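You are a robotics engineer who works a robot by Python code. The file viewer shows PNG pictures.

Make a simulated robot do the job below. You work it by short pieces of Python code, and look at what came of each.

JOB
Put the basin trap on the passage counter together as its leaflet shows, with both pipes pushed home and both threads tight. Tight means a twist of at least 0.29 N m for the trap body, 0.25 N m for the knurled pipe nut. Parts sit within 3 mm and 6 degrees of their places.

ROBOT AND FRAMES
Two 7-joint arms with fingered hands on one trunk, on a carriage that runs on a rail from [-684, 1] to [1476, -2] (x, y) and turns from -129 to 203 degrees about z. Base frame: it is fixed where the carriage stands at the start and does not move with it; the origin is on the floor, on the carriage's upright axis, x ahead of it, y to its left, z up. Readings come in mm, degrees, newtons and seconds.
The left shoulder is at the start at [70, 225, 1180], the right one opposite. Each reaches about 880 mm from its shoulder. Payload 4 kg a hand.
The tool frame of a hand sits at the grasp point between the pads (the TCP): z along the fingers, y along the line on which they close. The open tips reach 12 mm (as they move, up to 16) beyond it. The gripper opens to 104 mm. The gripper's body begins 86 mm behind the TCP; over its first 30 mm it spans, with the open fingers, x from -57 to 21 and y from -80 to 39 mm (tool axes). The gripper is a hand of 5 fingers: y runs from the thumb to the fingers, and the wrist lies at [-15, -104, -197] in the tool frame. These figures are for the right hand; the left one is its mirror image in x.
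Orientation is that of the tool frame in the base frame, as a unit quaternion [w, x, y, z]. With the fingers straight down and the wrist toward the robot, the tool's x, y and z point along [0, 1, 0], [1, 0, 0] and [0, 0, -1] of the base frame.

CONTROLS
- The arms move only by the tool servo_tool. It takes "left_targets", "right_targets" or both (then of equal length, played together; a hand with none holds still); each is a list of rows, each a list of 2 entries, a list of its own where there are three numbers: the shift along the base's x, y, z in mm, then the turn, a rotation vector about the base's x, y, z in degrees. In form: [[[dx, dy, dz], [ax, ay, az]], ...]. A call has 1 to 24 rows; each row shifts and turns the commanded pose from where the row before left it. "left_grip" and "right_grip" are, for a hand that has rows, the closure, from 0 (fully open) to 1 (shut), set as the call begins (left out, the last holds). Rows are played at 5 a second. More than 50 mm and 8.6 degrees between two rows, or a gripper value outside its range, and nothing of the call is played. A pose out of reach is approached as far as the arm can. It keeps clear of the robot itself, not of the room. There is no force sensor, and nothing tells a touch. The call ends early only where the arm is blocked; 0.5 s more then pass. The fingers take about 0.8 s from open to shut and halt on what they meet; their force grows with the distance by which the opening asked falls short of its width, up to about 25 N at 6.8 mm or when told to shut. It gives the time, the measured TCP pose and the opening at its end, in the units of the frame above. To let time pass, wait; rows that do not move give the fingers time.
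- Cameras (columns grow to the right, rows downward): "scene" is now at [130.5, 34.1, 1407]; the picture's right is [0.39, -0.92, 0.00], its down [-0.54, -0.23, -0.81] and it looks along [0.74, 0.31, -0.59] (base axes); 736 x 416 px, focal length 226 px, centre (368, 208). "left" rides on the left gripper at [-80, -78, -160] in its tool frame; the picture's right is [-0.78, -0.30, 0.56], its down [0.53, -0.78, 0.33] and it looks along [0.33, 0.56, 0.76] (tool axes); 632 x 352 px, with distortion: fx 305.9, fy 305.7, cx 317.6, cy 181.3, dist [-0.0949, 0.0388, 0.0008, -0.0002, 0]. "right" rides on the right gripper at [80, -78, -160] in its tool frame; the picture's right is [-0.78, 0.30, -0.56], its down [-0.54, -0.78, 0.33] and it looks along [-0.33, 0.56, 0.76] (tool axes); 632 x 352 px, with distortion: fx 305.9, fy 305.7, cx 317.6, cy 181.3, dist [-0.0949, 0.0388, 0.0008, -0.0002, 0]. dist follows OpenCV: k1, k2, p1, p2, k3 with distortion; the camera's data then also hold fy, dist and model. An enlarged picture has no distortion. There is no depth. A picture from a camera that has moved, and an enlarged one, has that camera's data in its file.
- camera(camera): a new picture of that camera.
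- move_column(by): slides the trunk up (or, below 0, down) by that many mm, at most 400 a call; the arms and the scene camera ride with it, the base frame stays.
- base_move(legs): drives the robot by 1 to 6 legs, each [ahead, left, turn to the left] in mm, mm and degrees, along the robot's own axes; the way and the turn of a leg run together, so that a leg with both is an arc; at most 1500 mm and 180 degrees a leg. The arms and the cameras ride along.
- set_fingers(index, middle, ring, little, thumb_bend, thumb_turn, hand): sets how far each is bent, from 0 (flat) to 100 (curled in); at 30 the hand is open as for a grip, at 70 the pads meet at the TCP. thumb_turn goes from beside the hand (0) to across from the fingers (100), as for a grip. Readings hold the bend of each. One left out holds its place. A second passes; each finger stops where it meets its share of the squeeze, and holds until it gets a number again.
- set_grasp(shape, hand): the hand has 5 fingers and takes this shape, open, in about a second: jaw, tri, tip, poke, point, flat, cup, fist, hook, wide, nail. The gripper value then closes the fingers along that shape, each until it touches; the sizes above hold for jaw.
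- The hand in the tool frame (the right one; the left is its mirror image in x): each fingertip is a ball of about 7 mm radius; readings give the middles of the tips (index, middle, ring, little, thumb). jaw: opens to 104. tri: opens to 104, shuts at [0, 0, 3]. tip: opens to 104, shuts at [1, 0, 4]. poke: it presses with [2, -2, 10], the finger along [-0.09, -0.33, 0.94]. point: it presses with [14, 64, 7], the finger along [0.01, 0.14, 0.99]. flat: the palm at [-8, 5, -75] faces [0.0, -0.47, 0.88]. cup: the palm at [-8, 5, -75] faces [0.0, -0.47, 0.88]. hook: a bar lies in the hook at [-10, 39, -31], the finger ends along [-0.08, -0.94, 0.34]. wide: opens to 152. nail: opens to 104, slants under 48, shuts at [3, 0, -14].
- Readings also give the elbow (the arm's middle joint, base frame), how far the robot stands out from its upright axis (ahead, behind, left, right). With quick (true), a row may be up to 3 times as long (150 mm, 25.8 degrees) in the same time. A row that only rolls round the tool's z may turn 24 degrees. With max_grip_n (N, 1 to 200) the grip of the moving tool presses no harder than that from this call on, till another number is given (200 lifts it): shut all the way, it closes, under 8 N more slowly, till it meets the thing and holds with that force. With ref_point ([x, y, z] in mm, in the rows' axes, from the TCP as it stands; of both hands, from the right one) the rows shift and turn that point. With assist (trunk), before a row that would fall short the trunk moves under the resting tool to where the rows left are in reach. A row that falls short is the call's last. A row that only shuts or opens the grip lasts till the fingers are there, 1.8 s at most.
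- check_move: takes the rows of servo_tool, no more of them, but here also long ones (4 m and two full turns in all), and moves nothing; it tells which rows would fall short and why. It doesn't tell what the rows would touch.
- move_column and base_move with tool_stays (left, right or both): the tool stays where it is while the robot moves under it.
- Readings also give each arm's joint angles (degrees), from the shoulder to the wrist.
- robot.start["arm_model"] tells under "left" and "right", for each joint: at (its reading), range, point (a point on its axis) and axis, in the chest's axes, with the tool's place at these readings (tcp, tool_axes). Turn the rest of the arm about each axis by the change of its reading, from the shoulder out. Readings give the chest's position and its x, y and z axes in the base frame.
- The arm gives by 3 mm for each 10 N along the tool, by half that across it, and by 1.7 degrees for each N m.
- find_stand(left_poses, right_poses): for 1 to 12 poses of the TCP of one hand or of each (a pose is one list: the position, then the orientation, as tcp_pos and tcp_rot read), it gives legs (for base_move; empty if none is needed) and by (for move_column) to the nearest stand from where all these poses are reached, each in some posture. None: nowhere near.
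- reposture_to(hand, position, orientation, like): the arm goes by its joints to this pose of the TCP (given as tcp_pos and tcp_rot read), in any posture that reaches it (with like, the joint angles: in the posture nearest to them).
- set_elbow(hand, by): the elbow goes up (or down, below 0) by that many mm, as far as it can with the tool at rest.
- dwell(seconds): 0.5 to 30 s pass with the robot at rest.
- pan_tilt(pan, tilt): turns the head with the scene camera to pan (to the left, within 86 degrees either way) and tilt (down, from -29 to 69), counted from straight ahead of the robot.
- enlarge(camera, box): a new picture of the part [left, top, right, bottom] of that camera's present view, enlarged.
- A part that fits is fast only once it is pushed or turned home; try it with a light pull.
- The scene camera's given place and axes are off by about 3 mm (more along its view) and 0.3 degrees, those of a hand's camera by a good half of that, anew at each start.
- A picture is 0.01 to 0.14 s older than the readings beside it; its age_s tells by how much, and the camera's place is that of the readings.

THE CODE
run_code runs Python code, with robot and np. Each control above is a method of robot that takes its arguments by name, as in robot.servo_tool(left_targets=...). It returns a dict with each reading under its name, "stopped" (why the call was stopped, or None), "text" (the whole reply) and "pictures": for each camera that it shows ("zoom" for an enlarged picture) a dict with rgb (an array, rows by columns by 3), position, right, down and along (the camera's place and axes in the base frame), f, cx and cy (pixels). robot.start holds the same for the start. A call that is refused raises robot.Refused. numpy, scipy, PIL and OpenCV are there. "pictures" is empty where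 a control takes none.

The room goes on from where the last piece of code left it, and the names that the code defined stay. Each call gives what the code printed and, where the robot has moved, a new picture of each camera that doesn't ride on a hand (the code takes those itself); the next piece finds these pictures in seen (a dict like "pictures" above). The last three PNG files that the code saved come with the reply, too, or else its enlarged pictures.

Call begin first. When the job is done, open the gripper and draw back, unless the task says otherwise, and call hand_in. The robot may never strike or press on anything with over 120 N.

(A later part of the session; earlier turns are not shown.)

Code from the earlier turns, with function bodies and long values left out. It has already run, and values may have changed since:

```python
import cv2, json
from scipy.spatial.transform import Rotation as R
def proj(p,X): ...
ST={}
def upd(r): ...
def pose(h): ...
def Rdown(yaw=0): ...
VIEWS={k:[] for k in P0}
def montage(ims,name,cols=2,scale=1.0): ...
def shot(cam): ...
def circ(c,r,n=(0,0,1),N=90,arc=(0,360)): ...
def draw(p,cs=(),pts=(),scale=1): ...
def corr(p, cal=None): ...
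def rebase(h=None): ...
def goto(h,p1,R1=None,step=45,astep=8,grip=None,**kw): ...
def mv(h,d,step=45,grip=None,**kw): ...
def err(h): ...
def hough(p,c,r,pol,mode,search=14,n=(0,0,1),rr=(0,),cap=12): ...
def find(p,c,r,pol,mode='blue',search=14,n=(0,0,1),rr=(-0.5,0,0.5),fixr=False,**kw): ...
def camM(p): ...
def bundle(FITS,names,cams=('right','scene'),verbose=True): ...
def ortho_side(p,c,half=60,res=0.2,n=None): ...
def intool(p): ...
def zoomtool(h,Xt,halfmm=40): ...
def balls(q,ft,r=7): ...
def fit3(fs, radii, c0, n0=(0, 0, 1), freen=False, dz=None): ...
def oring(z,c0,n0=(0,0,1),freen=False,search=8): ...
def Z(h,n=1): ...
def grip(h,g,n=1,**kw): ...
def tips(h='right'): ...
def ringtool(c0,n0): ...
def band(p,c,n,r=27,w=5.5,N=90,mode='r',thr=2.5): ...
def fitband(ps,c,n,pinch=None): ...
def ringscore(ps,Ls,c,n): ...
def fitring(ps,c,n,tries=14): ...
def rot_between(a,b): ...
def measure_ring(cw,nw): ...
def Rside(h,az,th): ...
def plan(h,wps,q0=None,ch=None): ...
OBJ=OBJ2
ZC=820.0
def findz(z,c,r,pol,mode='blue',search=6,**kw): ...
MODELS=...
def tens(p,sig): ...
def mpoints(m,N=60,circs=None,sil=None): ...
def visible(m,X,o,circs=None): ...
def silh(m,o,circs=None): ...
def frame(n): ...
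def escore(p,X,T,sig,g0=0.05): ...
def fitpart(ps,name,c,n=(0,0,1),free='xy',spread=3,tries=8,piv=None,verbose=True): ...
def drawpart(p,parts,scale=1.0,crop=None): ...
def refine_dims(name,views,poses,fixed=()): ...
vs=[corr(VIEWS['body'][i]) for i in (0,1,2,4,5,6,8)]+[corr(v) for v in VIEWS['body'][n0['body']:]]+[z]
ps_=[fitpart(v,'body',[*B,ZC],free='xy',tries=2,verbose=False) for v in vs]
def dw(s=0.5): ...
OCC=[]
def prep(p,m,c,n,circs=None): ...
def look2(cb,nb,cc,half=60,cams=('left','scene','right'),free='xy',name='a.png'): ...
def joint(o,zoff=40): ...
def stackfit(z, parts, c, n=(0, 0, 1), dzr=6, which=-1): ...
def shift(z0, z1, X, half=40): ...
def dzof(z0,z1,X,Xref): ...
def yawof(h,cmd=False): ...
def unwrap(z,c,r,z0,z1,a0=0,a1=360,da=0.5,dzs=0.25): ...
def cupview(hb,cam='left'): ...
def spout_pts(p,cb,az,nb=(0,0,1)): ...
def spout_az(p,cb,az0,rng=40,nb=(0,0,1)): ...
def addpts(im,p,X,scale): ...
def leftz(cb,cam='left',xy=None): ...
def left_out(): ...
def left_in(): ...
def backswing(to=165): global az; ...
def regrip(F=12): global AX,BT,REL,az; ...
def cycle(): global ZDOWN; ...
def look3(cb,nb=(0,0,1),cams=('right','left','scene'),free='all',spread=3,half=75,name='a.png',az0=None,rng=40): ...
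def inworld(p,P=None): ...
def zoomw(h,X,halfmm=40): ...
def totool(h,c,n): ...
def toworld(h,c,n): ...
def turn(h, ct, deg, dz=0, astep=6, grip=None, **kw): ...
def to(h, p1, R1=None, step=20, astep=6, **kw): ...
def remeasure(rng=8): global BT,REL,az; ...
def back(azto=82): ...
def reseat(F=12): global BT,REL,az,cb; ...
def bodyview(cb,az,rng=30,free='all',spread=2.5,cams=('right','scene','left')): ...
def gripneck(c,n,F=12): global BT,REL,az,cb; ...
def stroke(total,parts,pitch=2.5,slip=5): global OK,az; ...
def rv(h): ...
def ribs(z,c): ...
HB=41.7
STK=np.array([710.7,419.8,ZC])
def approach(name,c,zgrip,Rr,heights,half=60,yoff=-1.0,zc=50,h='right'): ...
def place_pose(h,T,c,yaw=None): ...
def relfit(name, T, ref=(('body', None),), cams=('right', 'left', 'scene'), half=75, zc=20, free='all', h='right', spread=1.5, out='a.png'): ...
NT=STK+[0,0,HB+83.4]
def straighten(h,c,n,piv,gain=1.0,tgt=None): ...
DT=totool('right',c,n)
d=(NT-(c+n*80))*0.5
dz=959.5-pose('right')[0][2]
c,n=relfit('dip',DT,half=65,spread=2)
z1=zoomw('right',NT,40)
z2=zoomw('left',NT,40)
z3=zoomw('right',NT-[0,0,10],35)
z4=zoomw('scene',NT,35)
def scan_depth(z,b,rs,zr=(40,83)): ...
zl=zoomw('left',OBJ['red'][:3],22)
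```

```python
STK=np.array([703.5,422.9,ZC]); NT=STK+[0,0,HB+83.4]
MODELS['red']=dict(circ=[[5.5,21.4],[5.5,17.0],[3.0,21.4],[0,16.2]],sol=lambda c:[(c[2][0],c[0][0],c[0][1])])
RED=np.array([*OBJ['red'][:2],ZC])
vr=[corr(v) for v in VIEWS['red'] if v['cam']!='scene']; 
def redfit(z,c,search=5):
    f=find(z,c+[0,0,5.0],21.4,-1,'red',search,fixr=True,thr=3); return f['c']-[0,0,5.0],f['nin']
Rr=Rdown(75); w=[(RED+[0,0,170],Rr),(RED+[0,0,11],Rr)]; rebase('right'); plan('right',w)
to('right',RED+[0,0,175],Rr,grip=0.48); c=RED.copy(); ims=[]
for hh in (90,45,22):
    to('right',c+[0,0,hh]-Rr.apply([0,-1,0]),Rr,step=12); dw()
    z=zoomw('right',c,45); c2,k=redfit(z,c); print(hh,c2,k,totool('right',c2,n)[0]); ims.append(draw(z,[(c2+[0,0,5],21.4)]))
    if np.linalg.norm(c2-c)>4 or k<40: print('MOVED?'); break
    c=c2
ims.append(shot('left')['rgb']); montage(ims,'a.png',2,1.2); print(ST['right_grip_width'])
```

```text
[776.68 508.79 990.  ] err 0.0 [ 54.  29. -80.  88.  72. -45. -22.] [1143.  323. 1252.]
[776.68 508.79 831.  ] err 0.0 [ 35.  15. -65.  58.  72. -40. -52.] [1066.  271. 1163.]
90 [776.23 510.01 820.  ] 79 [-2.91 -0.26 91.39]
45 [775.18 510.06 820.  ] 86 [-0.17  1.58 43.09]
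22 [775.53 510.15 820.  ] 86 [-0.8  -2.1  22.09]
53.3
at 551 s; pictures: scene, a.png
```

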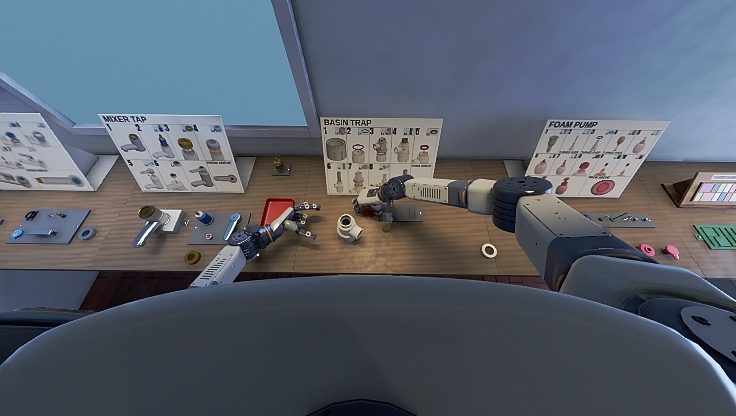

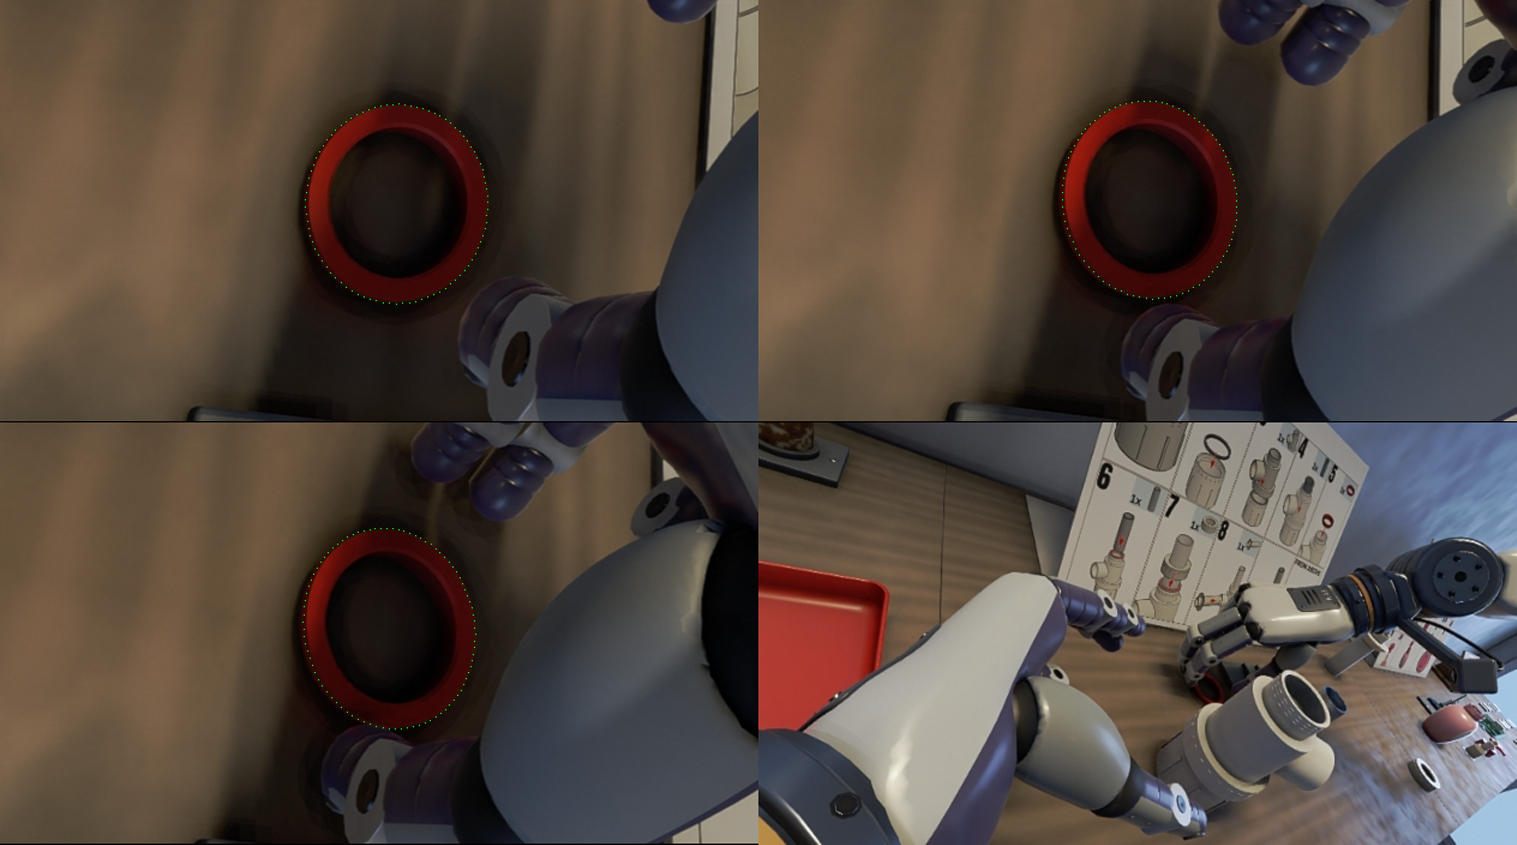

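```python
rebase('right'); mv('right',[0.3,0,-8],step=3); dw(); print(pose('right')[0],err('right')[0])
for k in range(3):
    mv('right',[0,0,-1.2],step=3); dw(); z=zoomw('right',c,45); c2,kk=redfit(z,c); print(pose('right')[0],err('right')[0],c2,totool('right',c2,n)[0],tips()[[0,1,4]].tolist())
grip('right',1.0,1,max_grip_n=6); dw(); print(ST['right_grip_width'],tips()[[0,1,4]].tolist()); ims=[zoomtool('right',[0,0,8],40)]
mv('right',[0,0,16],step=6); dw(); print(ST['right_grip_width'],tips()[[0,1,4]].tolist()); ims+=[zoomtool('right',[0,0,8],40),zoomw('left',c+[0,0,15],30)]
montage(ims,'a.png',2,1.2)
```

```text
[772.1 510.5 834.2] [-1.6  0.7  0.1]
[773.9 511.8 833.8] [0.2 2.  0.9] [775.81 511.46 820.  ] [-0.11 -2.02 13.79] [[8.6, 34.7, 4.0], [-8.3, 33.9, 4.5], [0.4, -34.8, 2.6]]
[774.  511.7 832.1] [0.3 1.9 0.4] [776.35 510.36 820.  ] [ 0.7  -2.68 12.08] [[8.6, 34.7, 4.0], [-8.3, 33.9, 4.5], [0.4, -34.8, 2.6]]
[773.3 511.1 831.5] [-0.4  1.3  1. ] [776.05 509.97 820.  ] [ 0.39 -3.   11.48] [[8.6, 34.7, 4.0], [-8.3, 33.9, 4.5], [0.4, -34.8, 2.6]]
35.6 [[10.1, 19.9, 3.6], [-9.0, 17.8, 3.2], [-0.3, -33.6, 3.1]]
0.0 [[9.2, 3.5, 3.4], [-9.2, 2.6, 4.1], [0.0, -11.4, 2.9]]
at 558 s; pictures: scene, a.png
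```

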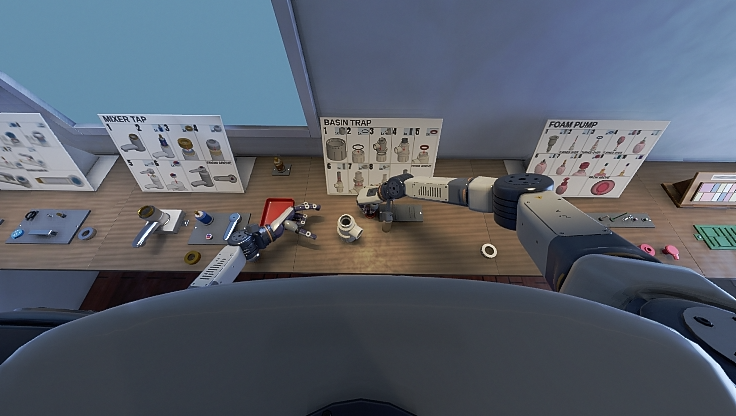

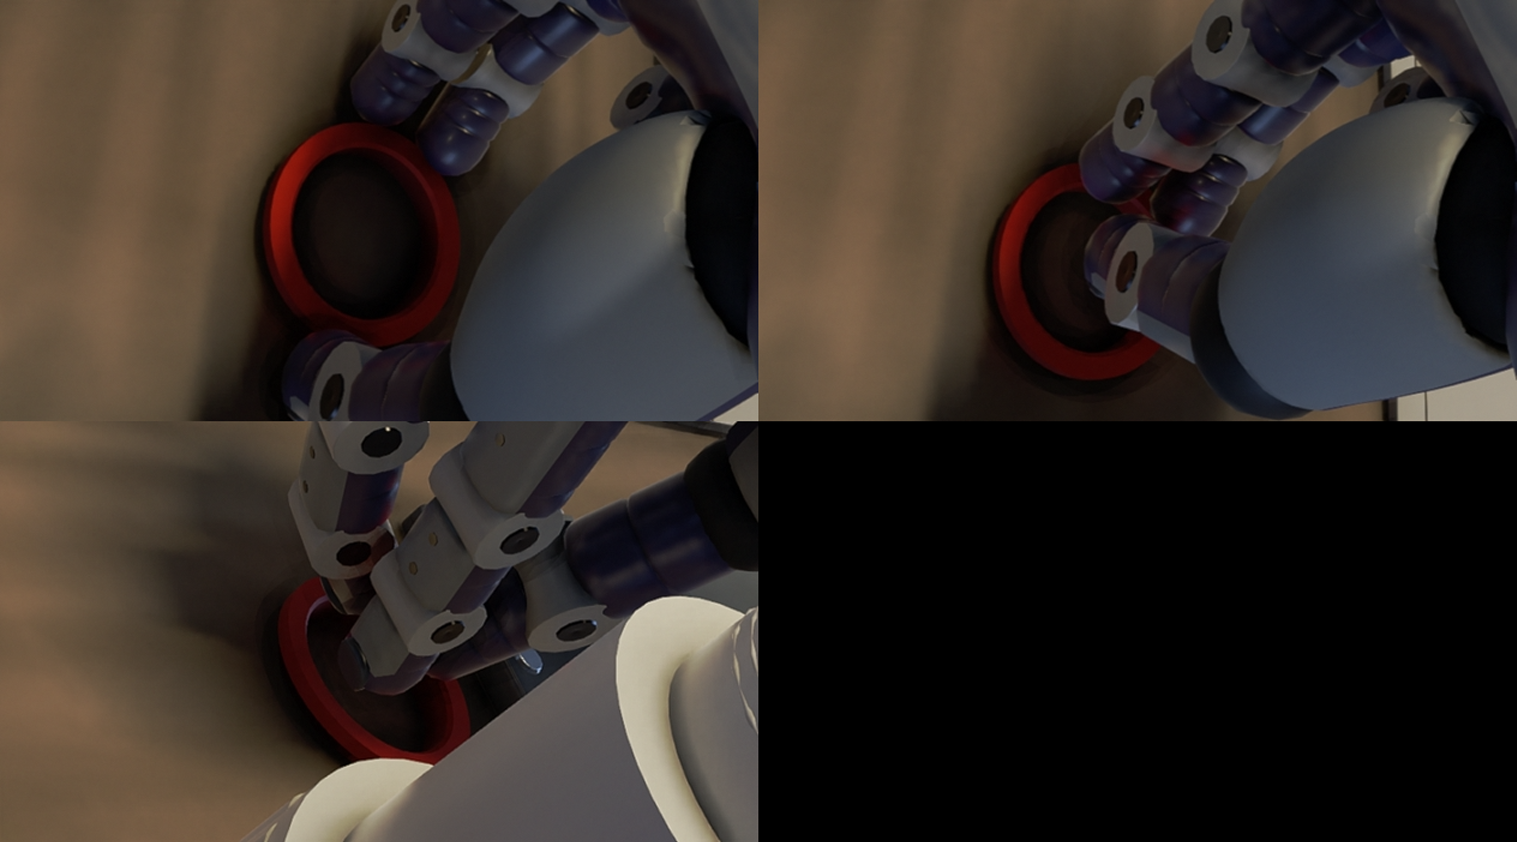

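```python
grip('right',0.5,1); mv('right',[0,0,30],step=10); dw()
z=zoomw('right',c,45); RED,k=redfit(z,c+[3,0,0],8); print(RED,k)
mv('right',[0,0,150],step=25); to('right',[700,470,1020],Rdown(15))
upd(robot.set_grasp(shape='nail',hand='right')); ims=[]
for g in (0.53,0.85):
    grip('right',g,3); dw(); p,Rr=pose('right'); z=zoomw('left',p+Rr.apply([0,0,-25]),50); ft=tips(); print(ST['right_grip_width'],ft[[0,4]].tolist())
    gy=np.arange(-70,70,0.2); gz=np.arange(-70,10,0.2); Y,Zz=np.meshgrid(gy,gz); X=p+Rr.apply(np.stack([np.full(Y.size,3.),Y.ravel(),Zz.ravel()],1))
    uv=proj(z,X).reshape(*Y.shape,2).astype(np.float32)-0.5; im=cv2.remap(z['rgb'],uv[...,0],uv[...,1],cv2.INTER_CUBIC); im=np.clip(im.astype(float)*1.6,0,255).astype(np.uint8)
    for f in ft[[0,4]]: cv2.circle(im,(int((f[1]+70)*5),int((f[2]+70)*5)),35,(0,255,0),1)
    for zz in (-6.5,-12): cv2.line(im,(0,int((zz+70)*5)),(700,int((zz+70)*5)),(255,0,0),1)
    ims.append(im)
montage(ims,'a.png',2,1.2)
```

```text
[783.5  510.55 820.  ] 73
49.4 [[0.3, 32.3, -13.4], [1.0, -32.1, -14.0]]
17.0 [[2.3, 14.7, -14.1], [1.2, -16.1, -15.0]]
at 571 s; pictures: scene, a.png
```

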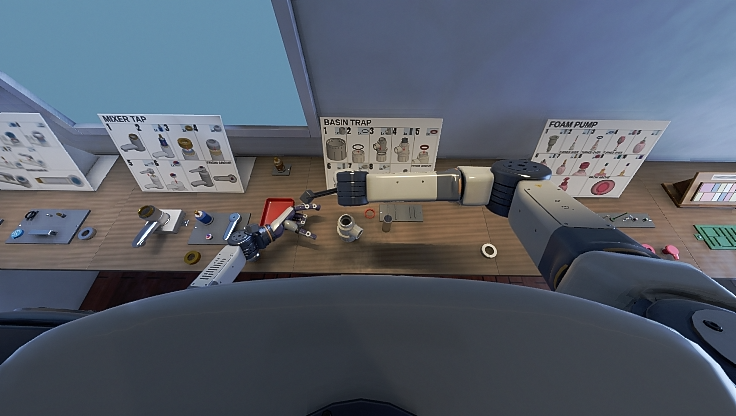

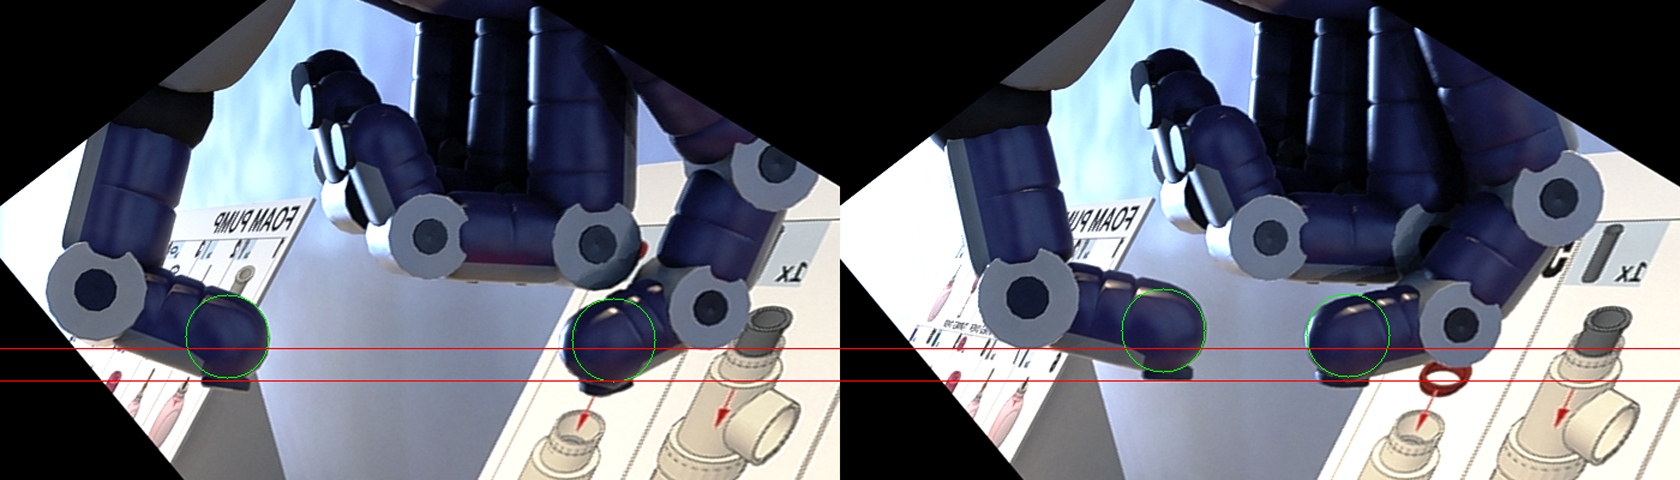

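```python
upd(robot.set_grasp(shape='tri',hand='right')); Rr=Rdown(90)
to('right',RED+[0,0,175],Rr,grip=0.5); c=RED.copy(); ims=[]
for hh in (80,40,22):
    to('right',c+[0,0,hh]-Rr.apply([0,-2,0]),Rr,step=12); dw()
    z=zoomw('right',c,45); c2,k=redfit(z,c); print(hh,c2,k,totool('right',c2,n)[0],ST['right_grip_width'],pose('right')[0]); 
    if np.linalg.norm(c2-c)>4 or k<40: print('MOVED?'); break
    c=c2
else:
    mv('right',[0,0,832.7-pose('right')[0][2]],step=3); dw(); ims.append(zoomtool('right',[0,0,8],45)); print(pose('right')[0],tips()[[0,1,4]].tolist())
    grip('right',0.57,2); mv('right',[-32,0,0],step=3); dw(); ims.append(zoomtool('right',[0,0,8],45)); print(pose('right')[0],ST['right_grip_width'])
    grip('right',0.48,1); mv('right',[0,0,40],step=8); dw()
    z=zoomw('right',c+[-28,0,0],45); RED,k=redfit(z,c+[-28,0,0],10); print(RED,k); ims.append(draw(z,[(RED+[0,0,5],21.4)]))
montage(ims,'a.png',2,1.2)
```

```text
80 [784.87 509.39 820.  ] 86 [-0.51 -2.96 77.7 ] 52.0 [781.8 509.  897.7]
40 [783.98 509.03 820.  ] 79 [-0.9  -1.92 41.1 ] 52.0 [782.  508.2 861.1]
22 [782.85 510.19 820.  ] 82 [-0.03 -1.61 22.5 ] 52.0 [781.2 510.2 842.5]
[781.5 508.3 833.7] [[7.8, 33.0, 4.0], [-8.9, 33.5, 4.3], [0.2, -32.5, 3.4]]
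[752.1 508.7 831.6] 44.3
[753.14 508.56 820.  ] 84
at 589 s; pictures: scene, a.png
```

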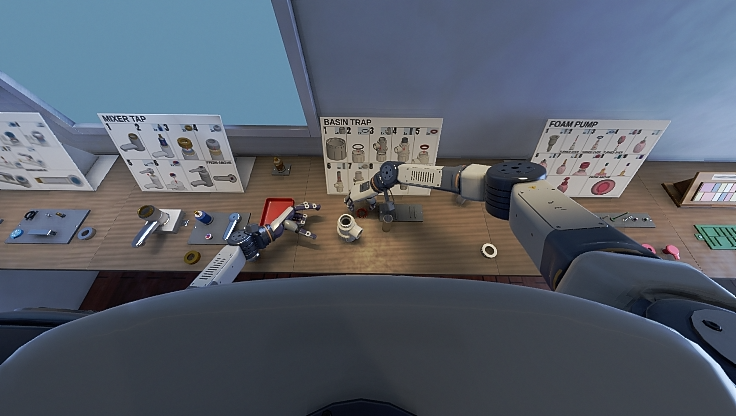

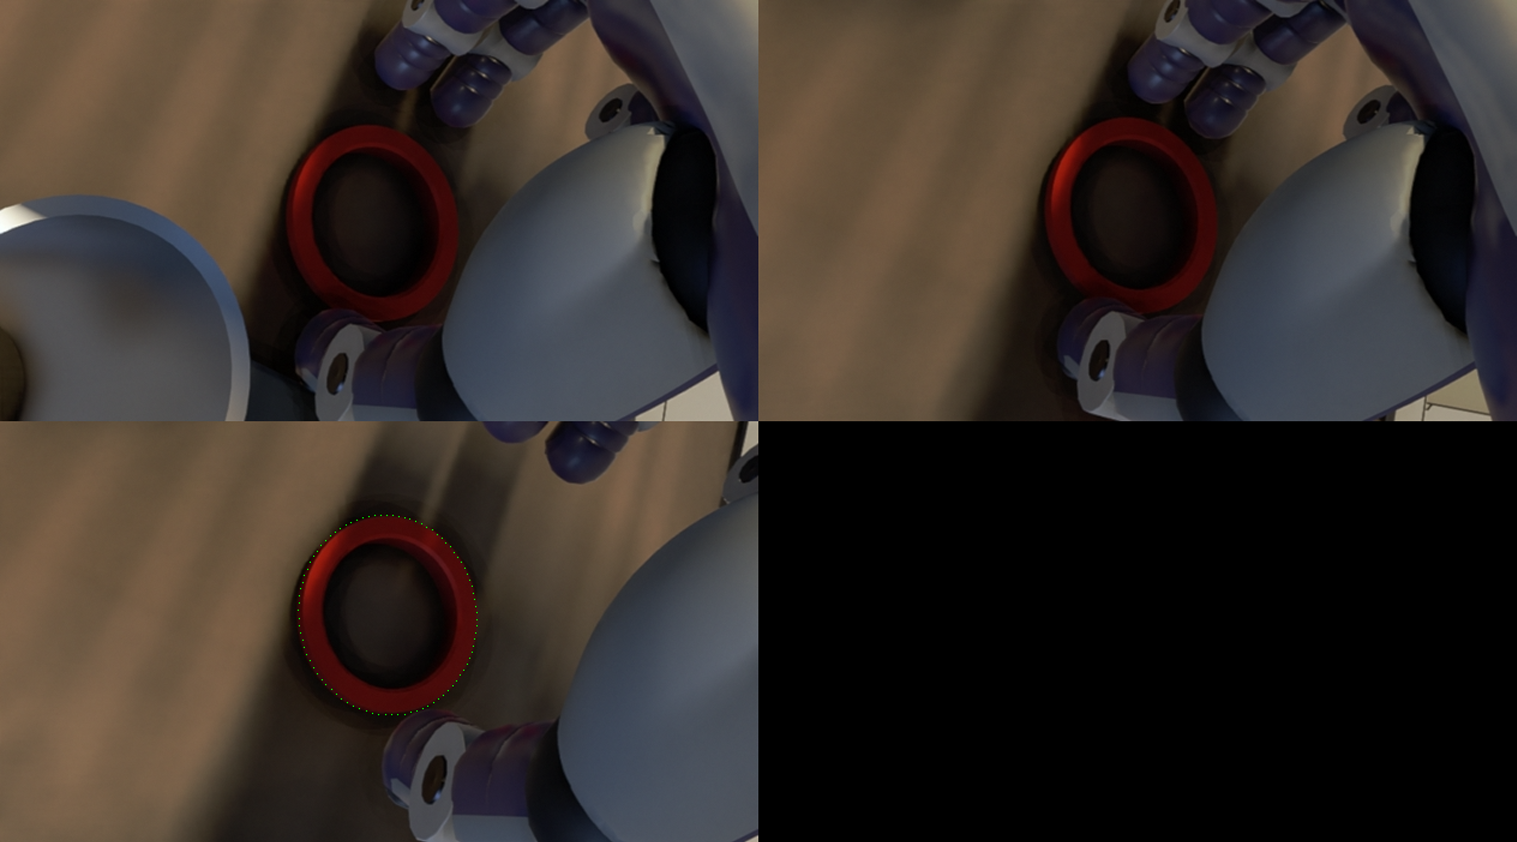

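```python
OCC.clear()
vr=[corr(v) for v in VIEWS['red'] if v['cam']!='scene'][:10]; R0_=np.array([*OBJ['red'][:2],ZC])
MODELS['red']=dict(circ=[[5.2,21.4],[5.2,17.0],[3.0,21.4],[4.4,16.2]],sol=lambda c:[(c[2][0],c[0][0],c[0][1]),(0,c[2][0],18.2)])
pr_=[fitpart(v,'red',R0_,tries=2,spread=1,verbose=False) for v in vr]; refine_dims('red',vr,pr_,fixed=(0,))
upd(robot.set_grasp(shape='nail',hand='right')); grip('right',0.53,3); dw(); ft=tips(); print(ft[[0,4]],ST['right_grip_width'])
c=RED.copy(); ims=[]; PIN=np.array([1.3,0.3,0])
for hh in (25,8):
    to('right',c+[0,0,hh]-Rr.apply(PIN),Rr,step=8); dw()
    z=zoomw('right',c,45); c2,n=fitpart(z,'red',c,spread=1.5,tries=3); print(hh,totool('right',c2,n)[0],redfit(z,c)); ims.append(drawpart(z,[('red',c2,n)],1.3)); c=c2
montage(ims,'a.png',2)
```

```text
1 [ 5.2 17. ] -> (np.float64(0.8148357594747484), array([ 4.45, 16.2 ]))
2 [ 3.  21.4] -> (np.float64(0.7698236167198789), array([ 4.5, 20.8]))
3 [ 4.4 16.2] -> (np.float64(0.8392116989436331), array([ 3.9, 16.4]))
[[  1.8  33.2 -12.7]
 [ -0.6 -32.7 -13.5]] 49.0
red at [752.45 509.72 820.  ] n [0.0, 0.0, 1.0] score 0.68
25 [ 0.71 -0.49 25.5 ] (array([752.7 , 509.36, 820.  ]), 75)
red at [751.6  509.81 820.  ] n [0.0, 0.0, 1.0] score 0.65
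8 [ 1.45 -0.79  7.29] (array([751.7, 509.5, 820. ]), 73)
at 595 s; pictures: scene, a.png
```

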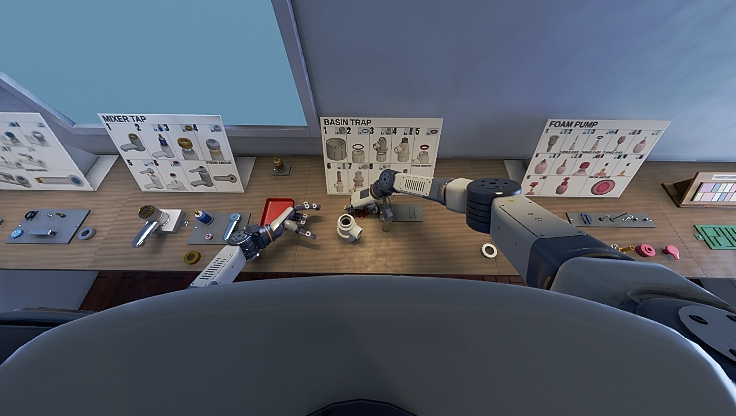

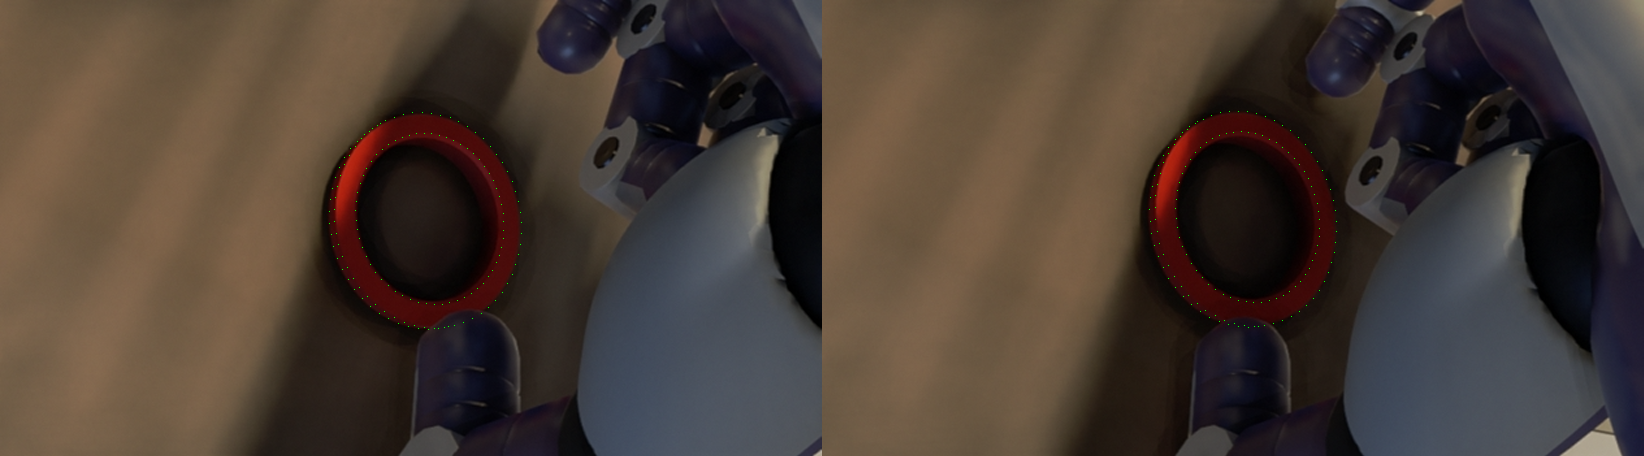

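```python
rebase('right'); mv('right',[0.4,0,817-pose('right')[0][2]],step=3); dw()
z=zoomw('right',c,45); c2,n=fitpart(z,'red',c,spread=1,tries=3); print(pose('right')[0],totool('right',c2,n)[0],tips()[[0,4]].tolist())
mv('right',[0,0,-3.5],step=2); dw(); print(pose('right')[0],err('right')[0],tips()[[0,4]].tolist()); ims=[zoomtool('right',[1,0,-10],40)]
grip('right',1.0,1,max_grip_n=5); dw(); print(ST['right_grip_width'],tips()[[0,4]].tolist()); ims.append(zoomtool('right',[1,0,-10],40))
mv('right',[0,0,16],step=8); dw(); print(ST['right_grip_width'],tips()[[0,4]].tolist()); ims.append(zoomtool('right',[1,0,-10],40))
montage(ims,'a.png',2,1.2)
```

```text
red at [752.22 508.95 820.  ] n [0.0, 0.0, 1.0] score 0.66
[751.5 510.7 817.3] [ 1.72 -0.74 -2.71] [[1.8, 33.2, -12.7], [-0.6, -32.7, -13.5]]
[752.  510.8 815.1] [ 0.8 -0.4  1.6] [[1.8, 33.2, -12.7], [-0.6, -32.7, -13.5]]
36.0 [[2.1, 24.8, -14.7], [2.2, -27.3, -15.1]]
34.7 [[1.0, 24.6, -13.8], [2.4, -27.3, -14.6]]
at 601 s; pictures: scene, a.png
```

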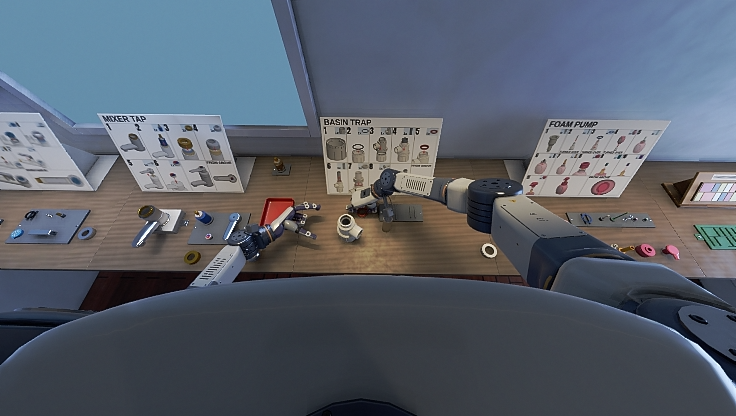

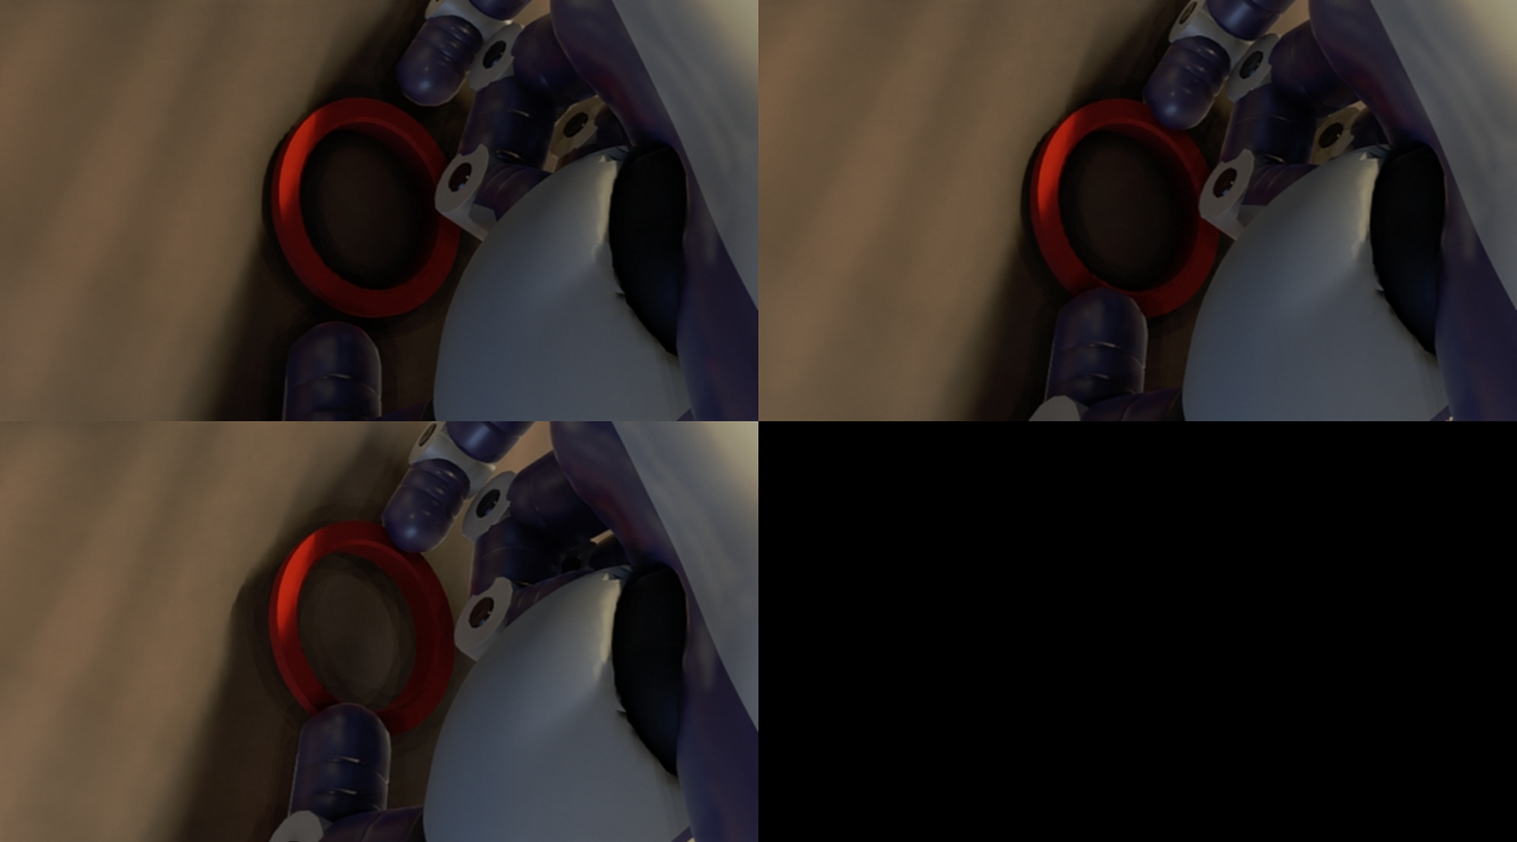

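```python
MODELS['red']=dict(circ=[[5.2,21.4],[5.2,17.0],[2.9,21.4],[4.3,16.3],[0,16.3]],sol=lambda c:[(c[2][0],c[0][0],c[0][1]),(0,c[2][0],18.2)])
def redpose(ps,c,n,tilts=(-20,-10,0,10,20),ax=None):
    best=None
    for t in tilts:
        n1=R.from_rotvec(np.radians(t)*np.array(ax if ax is not None else [0,1,0.])).apply(n)
        c1,n1=fitpart(ps,'red',c+(n-n1)*4,n1,free='all',spread=1.5,tries=3,verbose=False)
        s=np.mean([escore(p,c1+X@frame(n1).T,T@frame(n1).T,1.0).mean() for p in ps for X,T in [prep(p,MODELS['red'],c1,n1)]])
        if best is None or s>best[0]: best=(s,c1,n1)
    print('red',best[1],np.round(best[2],3).tolist(),'%.2f'%best[0]); return best[1:]
OCC.clear(); z=intool(zoomtool('right',[1,0,-10],35)); ct,nt=redpose([z],np.array([1.5,-1.5,-5.5]),np.array([0,0,-1.])); ims=[drawpart(z,[('red',ct,nt)],1.3)]
mv('right',[0,0,16],step=8); dw()
z=intool(zoomtool('right',[1,0,-10],35)); ct,nt=redpose([z],ct,nt,(-10,0,10)); ims.append(drawpart(z,[('red',ct,nt)],1.3)); print(ST['right_grip_width'])
montage(ims,'a.png',2)
```

```text
red [ 1.16  1.41 -1.83] [-0.005, 0.01, -1.0] 0.58
red [ 0.65  2.08 -0.65] [-0.017, -0.01, -1.0] 0.63
34.7
at 602 s; pictures: scene, a.png
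```

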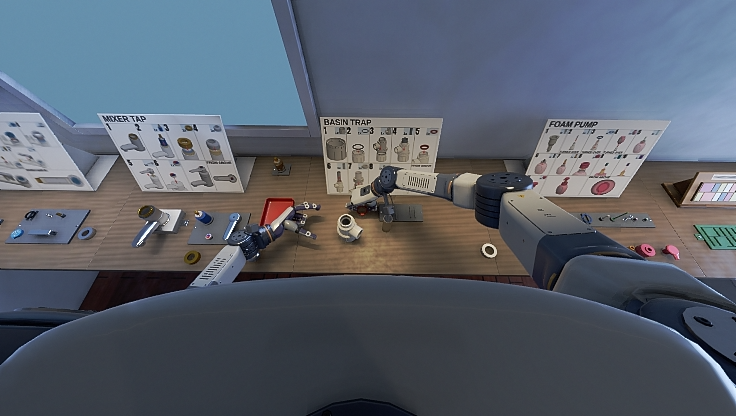

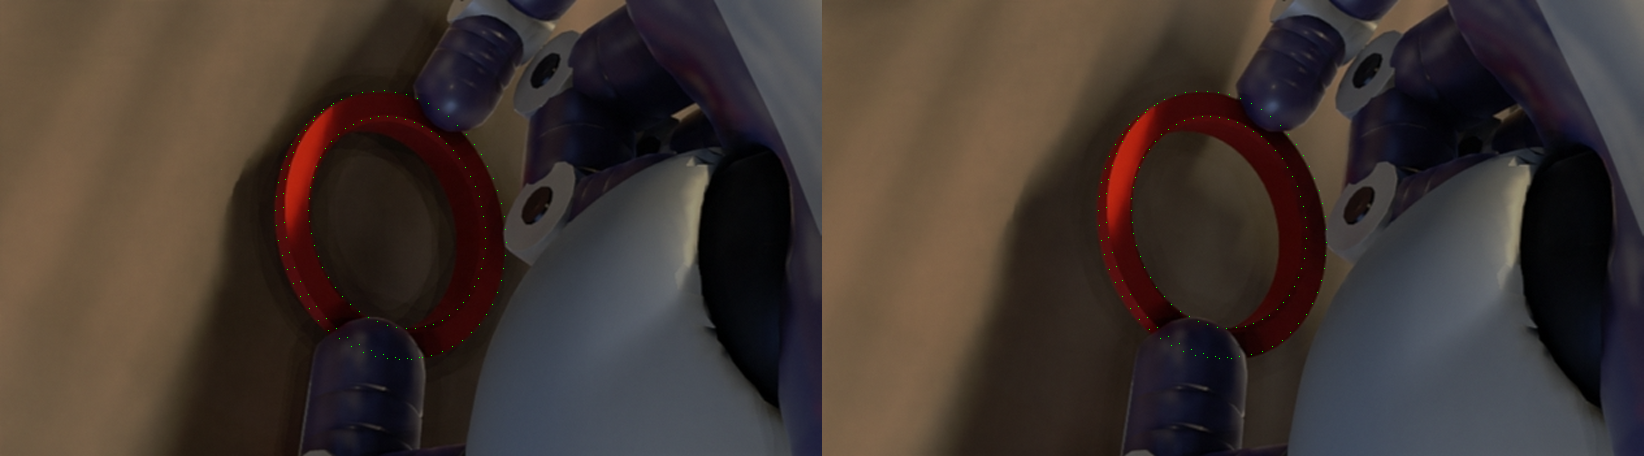

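```python
RT=(np.array([1.5,-1.0,-4.5]),np.array([0,0,-1.]))
mv('right',[0,0,120],step=15); to('right',NT+[0,0,15]-Rr.apply(RT[0]),Rr,step=15); dw()
def regcams(name,c,n,cams=('right','left','scene'),half=50,zc=0):
    B0=STK+[0,0,HB]; ps=[]
    for cam in cams:
        z=zoomw(cam,NT+[0,0,zc],half if cam!='scene' else 50); OCC[:]=[(name,c,n)]
        b,_=fitpart(z,'body',B0,tries=3,spread=1.3,verbose=False); z=dict(z); z['position']=z['position']+B0-b; ps.append(z); print(cam,'body off',(b-B0)[:2],end=' | ')
    print(); OCC[:]=[('body',B0,(0,0,1))]; return ps
def show(ps,parts,out='a.png'):
    OCC[:]=parts
    ims=[drawpart(p,parts,1.2 if p['cam']!='scene' else 2) for p in ps]; ims=[i[205:627,357:1115] if i.shape[1]>900 else i for i in ims]; montage(ims,out,2)
c,n=toworld('right',*RT); ps=regcams('red',c,n,zc=-5); c,n=redpose(ps,c,n,(-12,0,12),[1,0,0]); print('rel',c-NT,np.degrees(n[:2]),totool('right',c,n))
show(ps,[('body',STK+[0,0,HB],(0,0,1)),('red',c,n)])
```

```text
right body off [-0.19  0.41] | left body off [ 0.88 -1.53] | scene body off [ 0.04 -0.78] | 
red [702.27 423.21 957.11] [-0.023, 0.04, 0.999] 0.61
rel [-1.23  0.31 12.01] [-1.32  2.27] (array([ 3.  , -0.37, -4.7 ]), array([-0.04,  0.02, -1.  ]))
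at 606 s; pictures: scene, a.png
```

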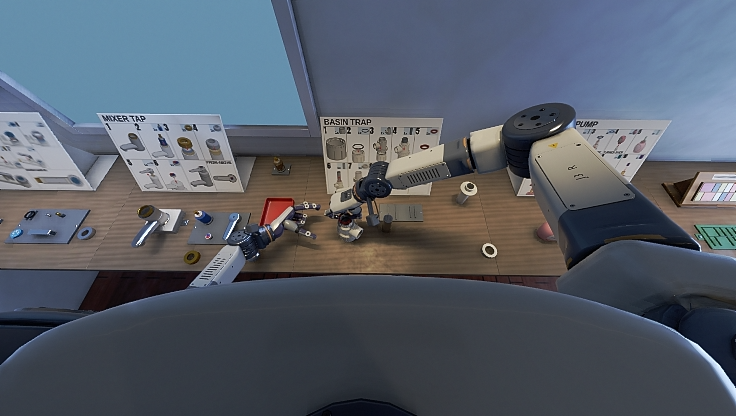

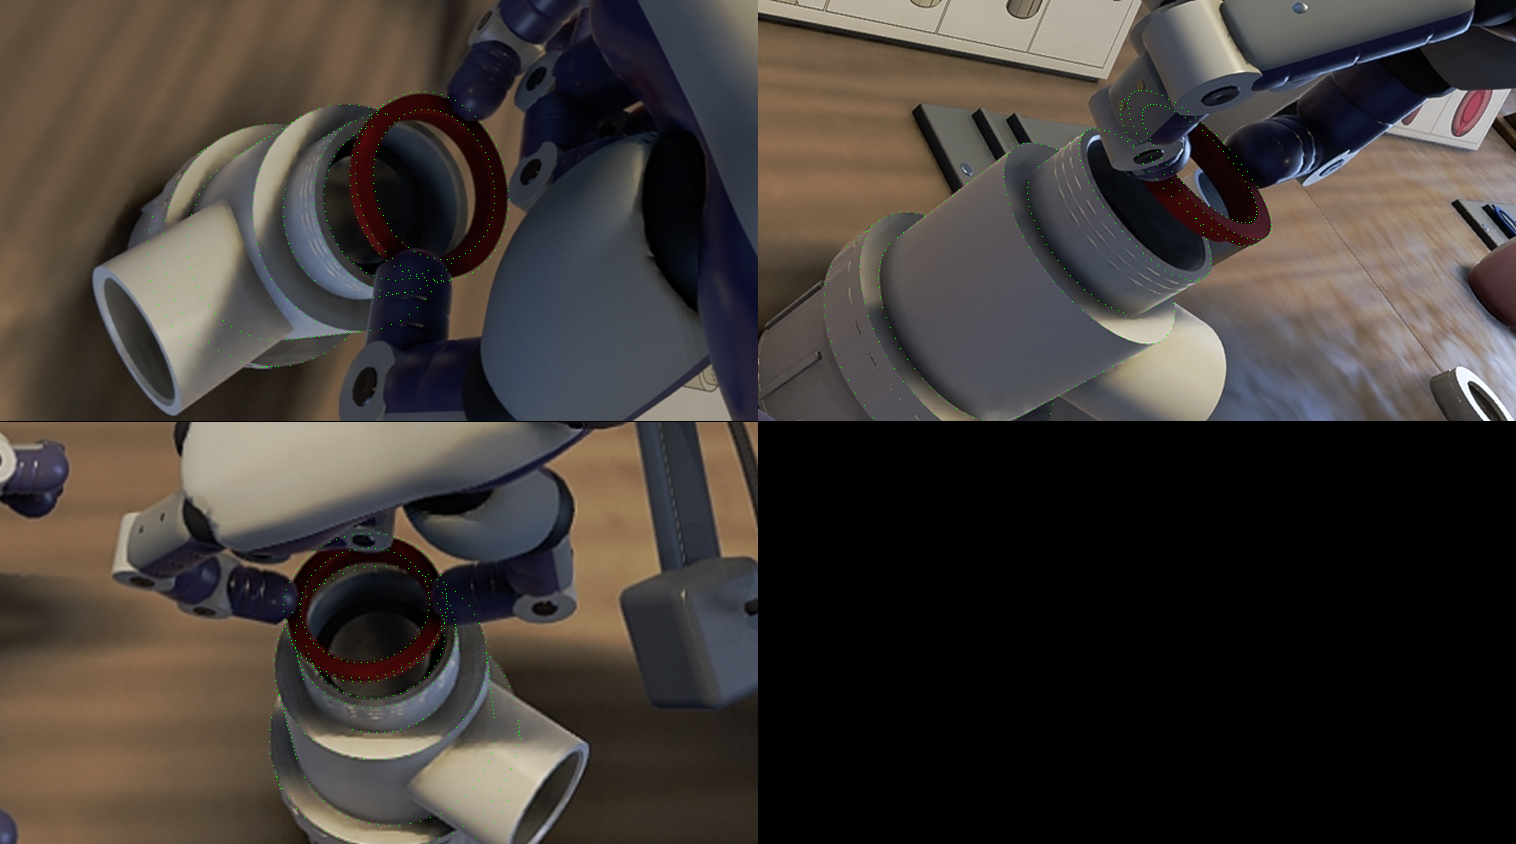

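```python
RT=totool('right',c,n)
straighten('right',c,n,3,0.8,NT); mv('right',[0,0,-6],step=3); dw()
for k in range(3):
    c,n=toworld('right',*RT); ps=regcams('red',c,n,zc=-5); c,n=redpose(ps,c,n,(0,),[1,0,0]); rel=c+n*2-NT-[0,0,2]; print('rel',rel,np.degrees(n[:2]),err('right')[0])
    if np.linalg.norm(rel[:2])<0.5 and rel[2]<4: break
    if k<2: mv('right',[-0.6*rel[0],-0.6*rel[1],min(0,2.0-rel[2])],step=2); dw()
show(ps,[('body',STK+[0,0,HB],(0,0,1)),('red',c,n)])
```

```text
right body off [-0.51 -0.17] | left body off [ 0.84 -1.57] | scene body off [ 0.2  -0.67] | 
red [704.08 420.49 950.78] [0.012, 0.022, 1.0] 0.62
rel [ 0.6  -2.36  5.68] [0.71 1.25] [ 0.86 -2.89  1.1 ]
right body off [-0.13 -0.01] | left body off [ 0.79 -1.52] | scene body off [ 0.2  -0.64] | 
red [703.4  422.74 947.44] [0.016, 0.017, 1.0] 0.61
rel [-0.07 -0.12  2.34] [0.9  0.96] [ 0.52 -1.71  0.68]
at 610 s; pictures: scene, a.png
```

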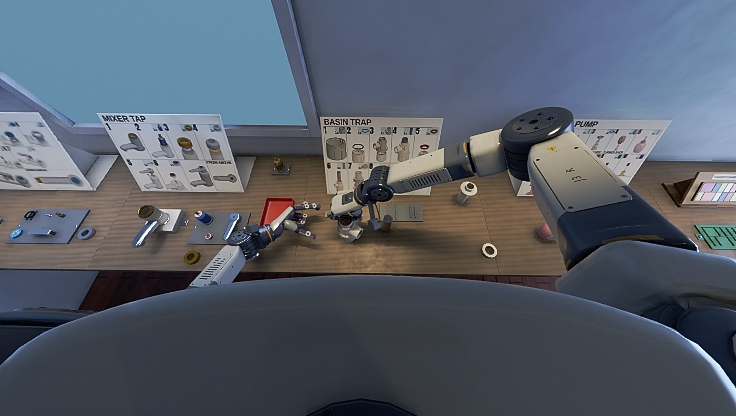

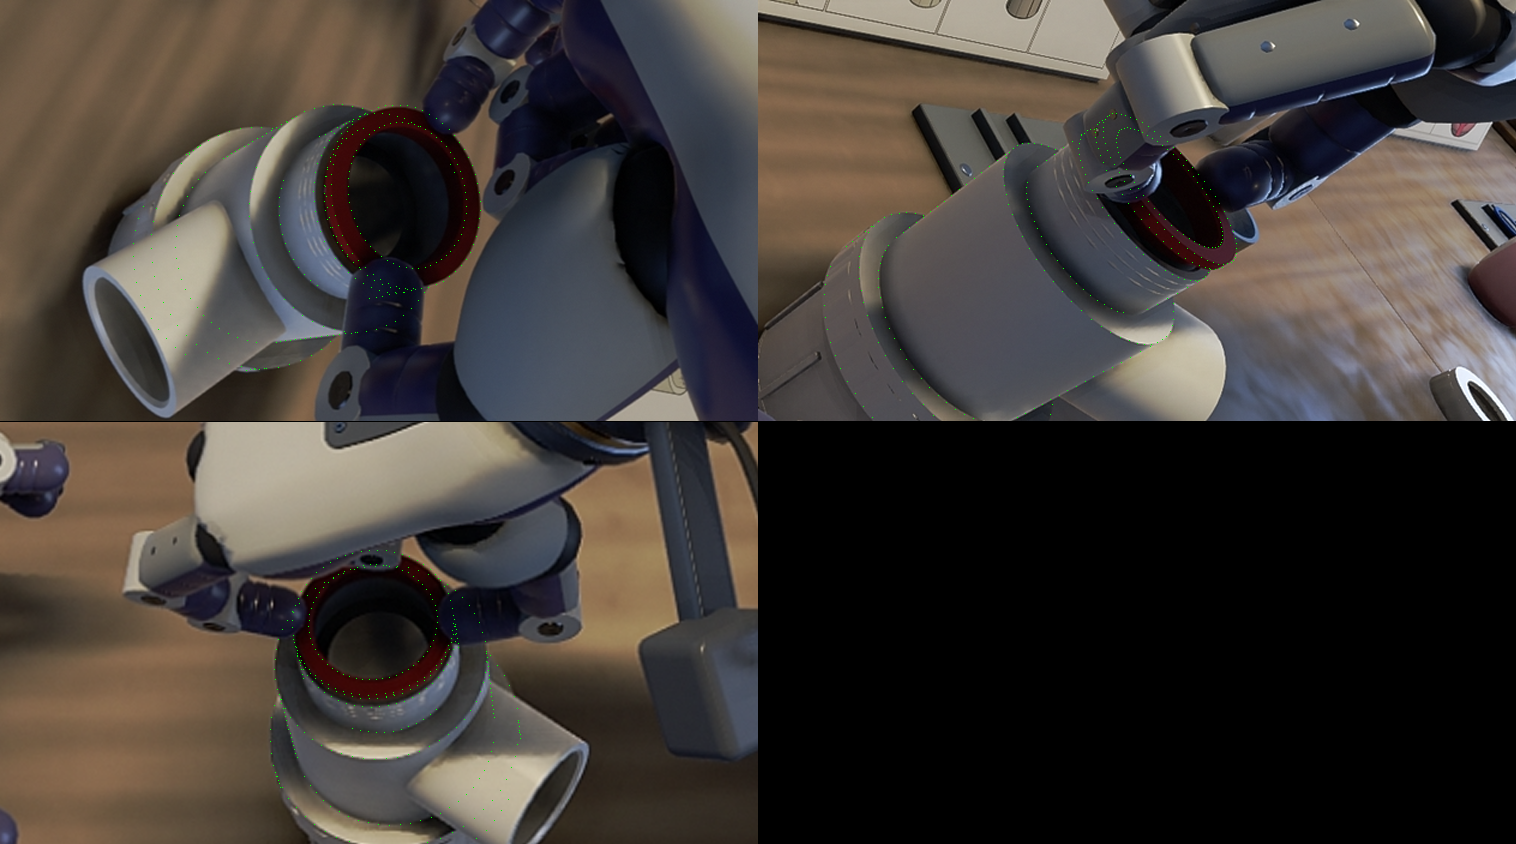

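```python
mv('right',[0,0,-4],step=1.5); dw()
c,n=toworld('right',*RT); ps=regcams('red',c,n,zc=-5); c,n=redpose(ps,c,n,(0,),[1,0,0]); rel=c-NT; print('rel',rel,np.degrees(n[:2]),err('right')[0],ST['right_grip_width'])
show(ps,[('body',STK+[0,0,HB],(0,0,1)),('red',c,n)],'b.png')
if np.linalg.norm(rel[:2])<1.0 and rel[2]<0.5:
    grip('right',0.53,2); dw(); mv('right',[0,0,20],step=5); dw()
    ps=regcams('red',c,n,zc=-5); c,n=redpose(ps,NT-[0,0,3],np.array([0,0,1.]),(0,),[1,0,0]); print('rel',c-NT,np.degrees(n[:2]))
    show(ps,[('body',STK+[0,0,HB],(0,0,1)),('red',c,n)])
```

```text
right body off [-0.51 -0.34] | left body off [ 0.95 -1.47] | scene body off [ 0.25 -0.37] | 
red [703.19 423.16 944.12] [0.012, 0.014, 1.0] 0.62
rel [-0.31  0.26 -0.98] [0.7 0.8] [ 0.22 -2.11  1.68] 33.8
right body off [-0.68  0.59] | left body off [ 0.89 -1.47] | scene body off [-0.08 -0.38] | 
red [703.7  422.99 942.78] [0.005, 0.021, 1.0] 0.78
rel [ 0.2   0.09 -2.32] [0.28 1.22]
at 615 s; pictures: scene, b.png, a.png
```

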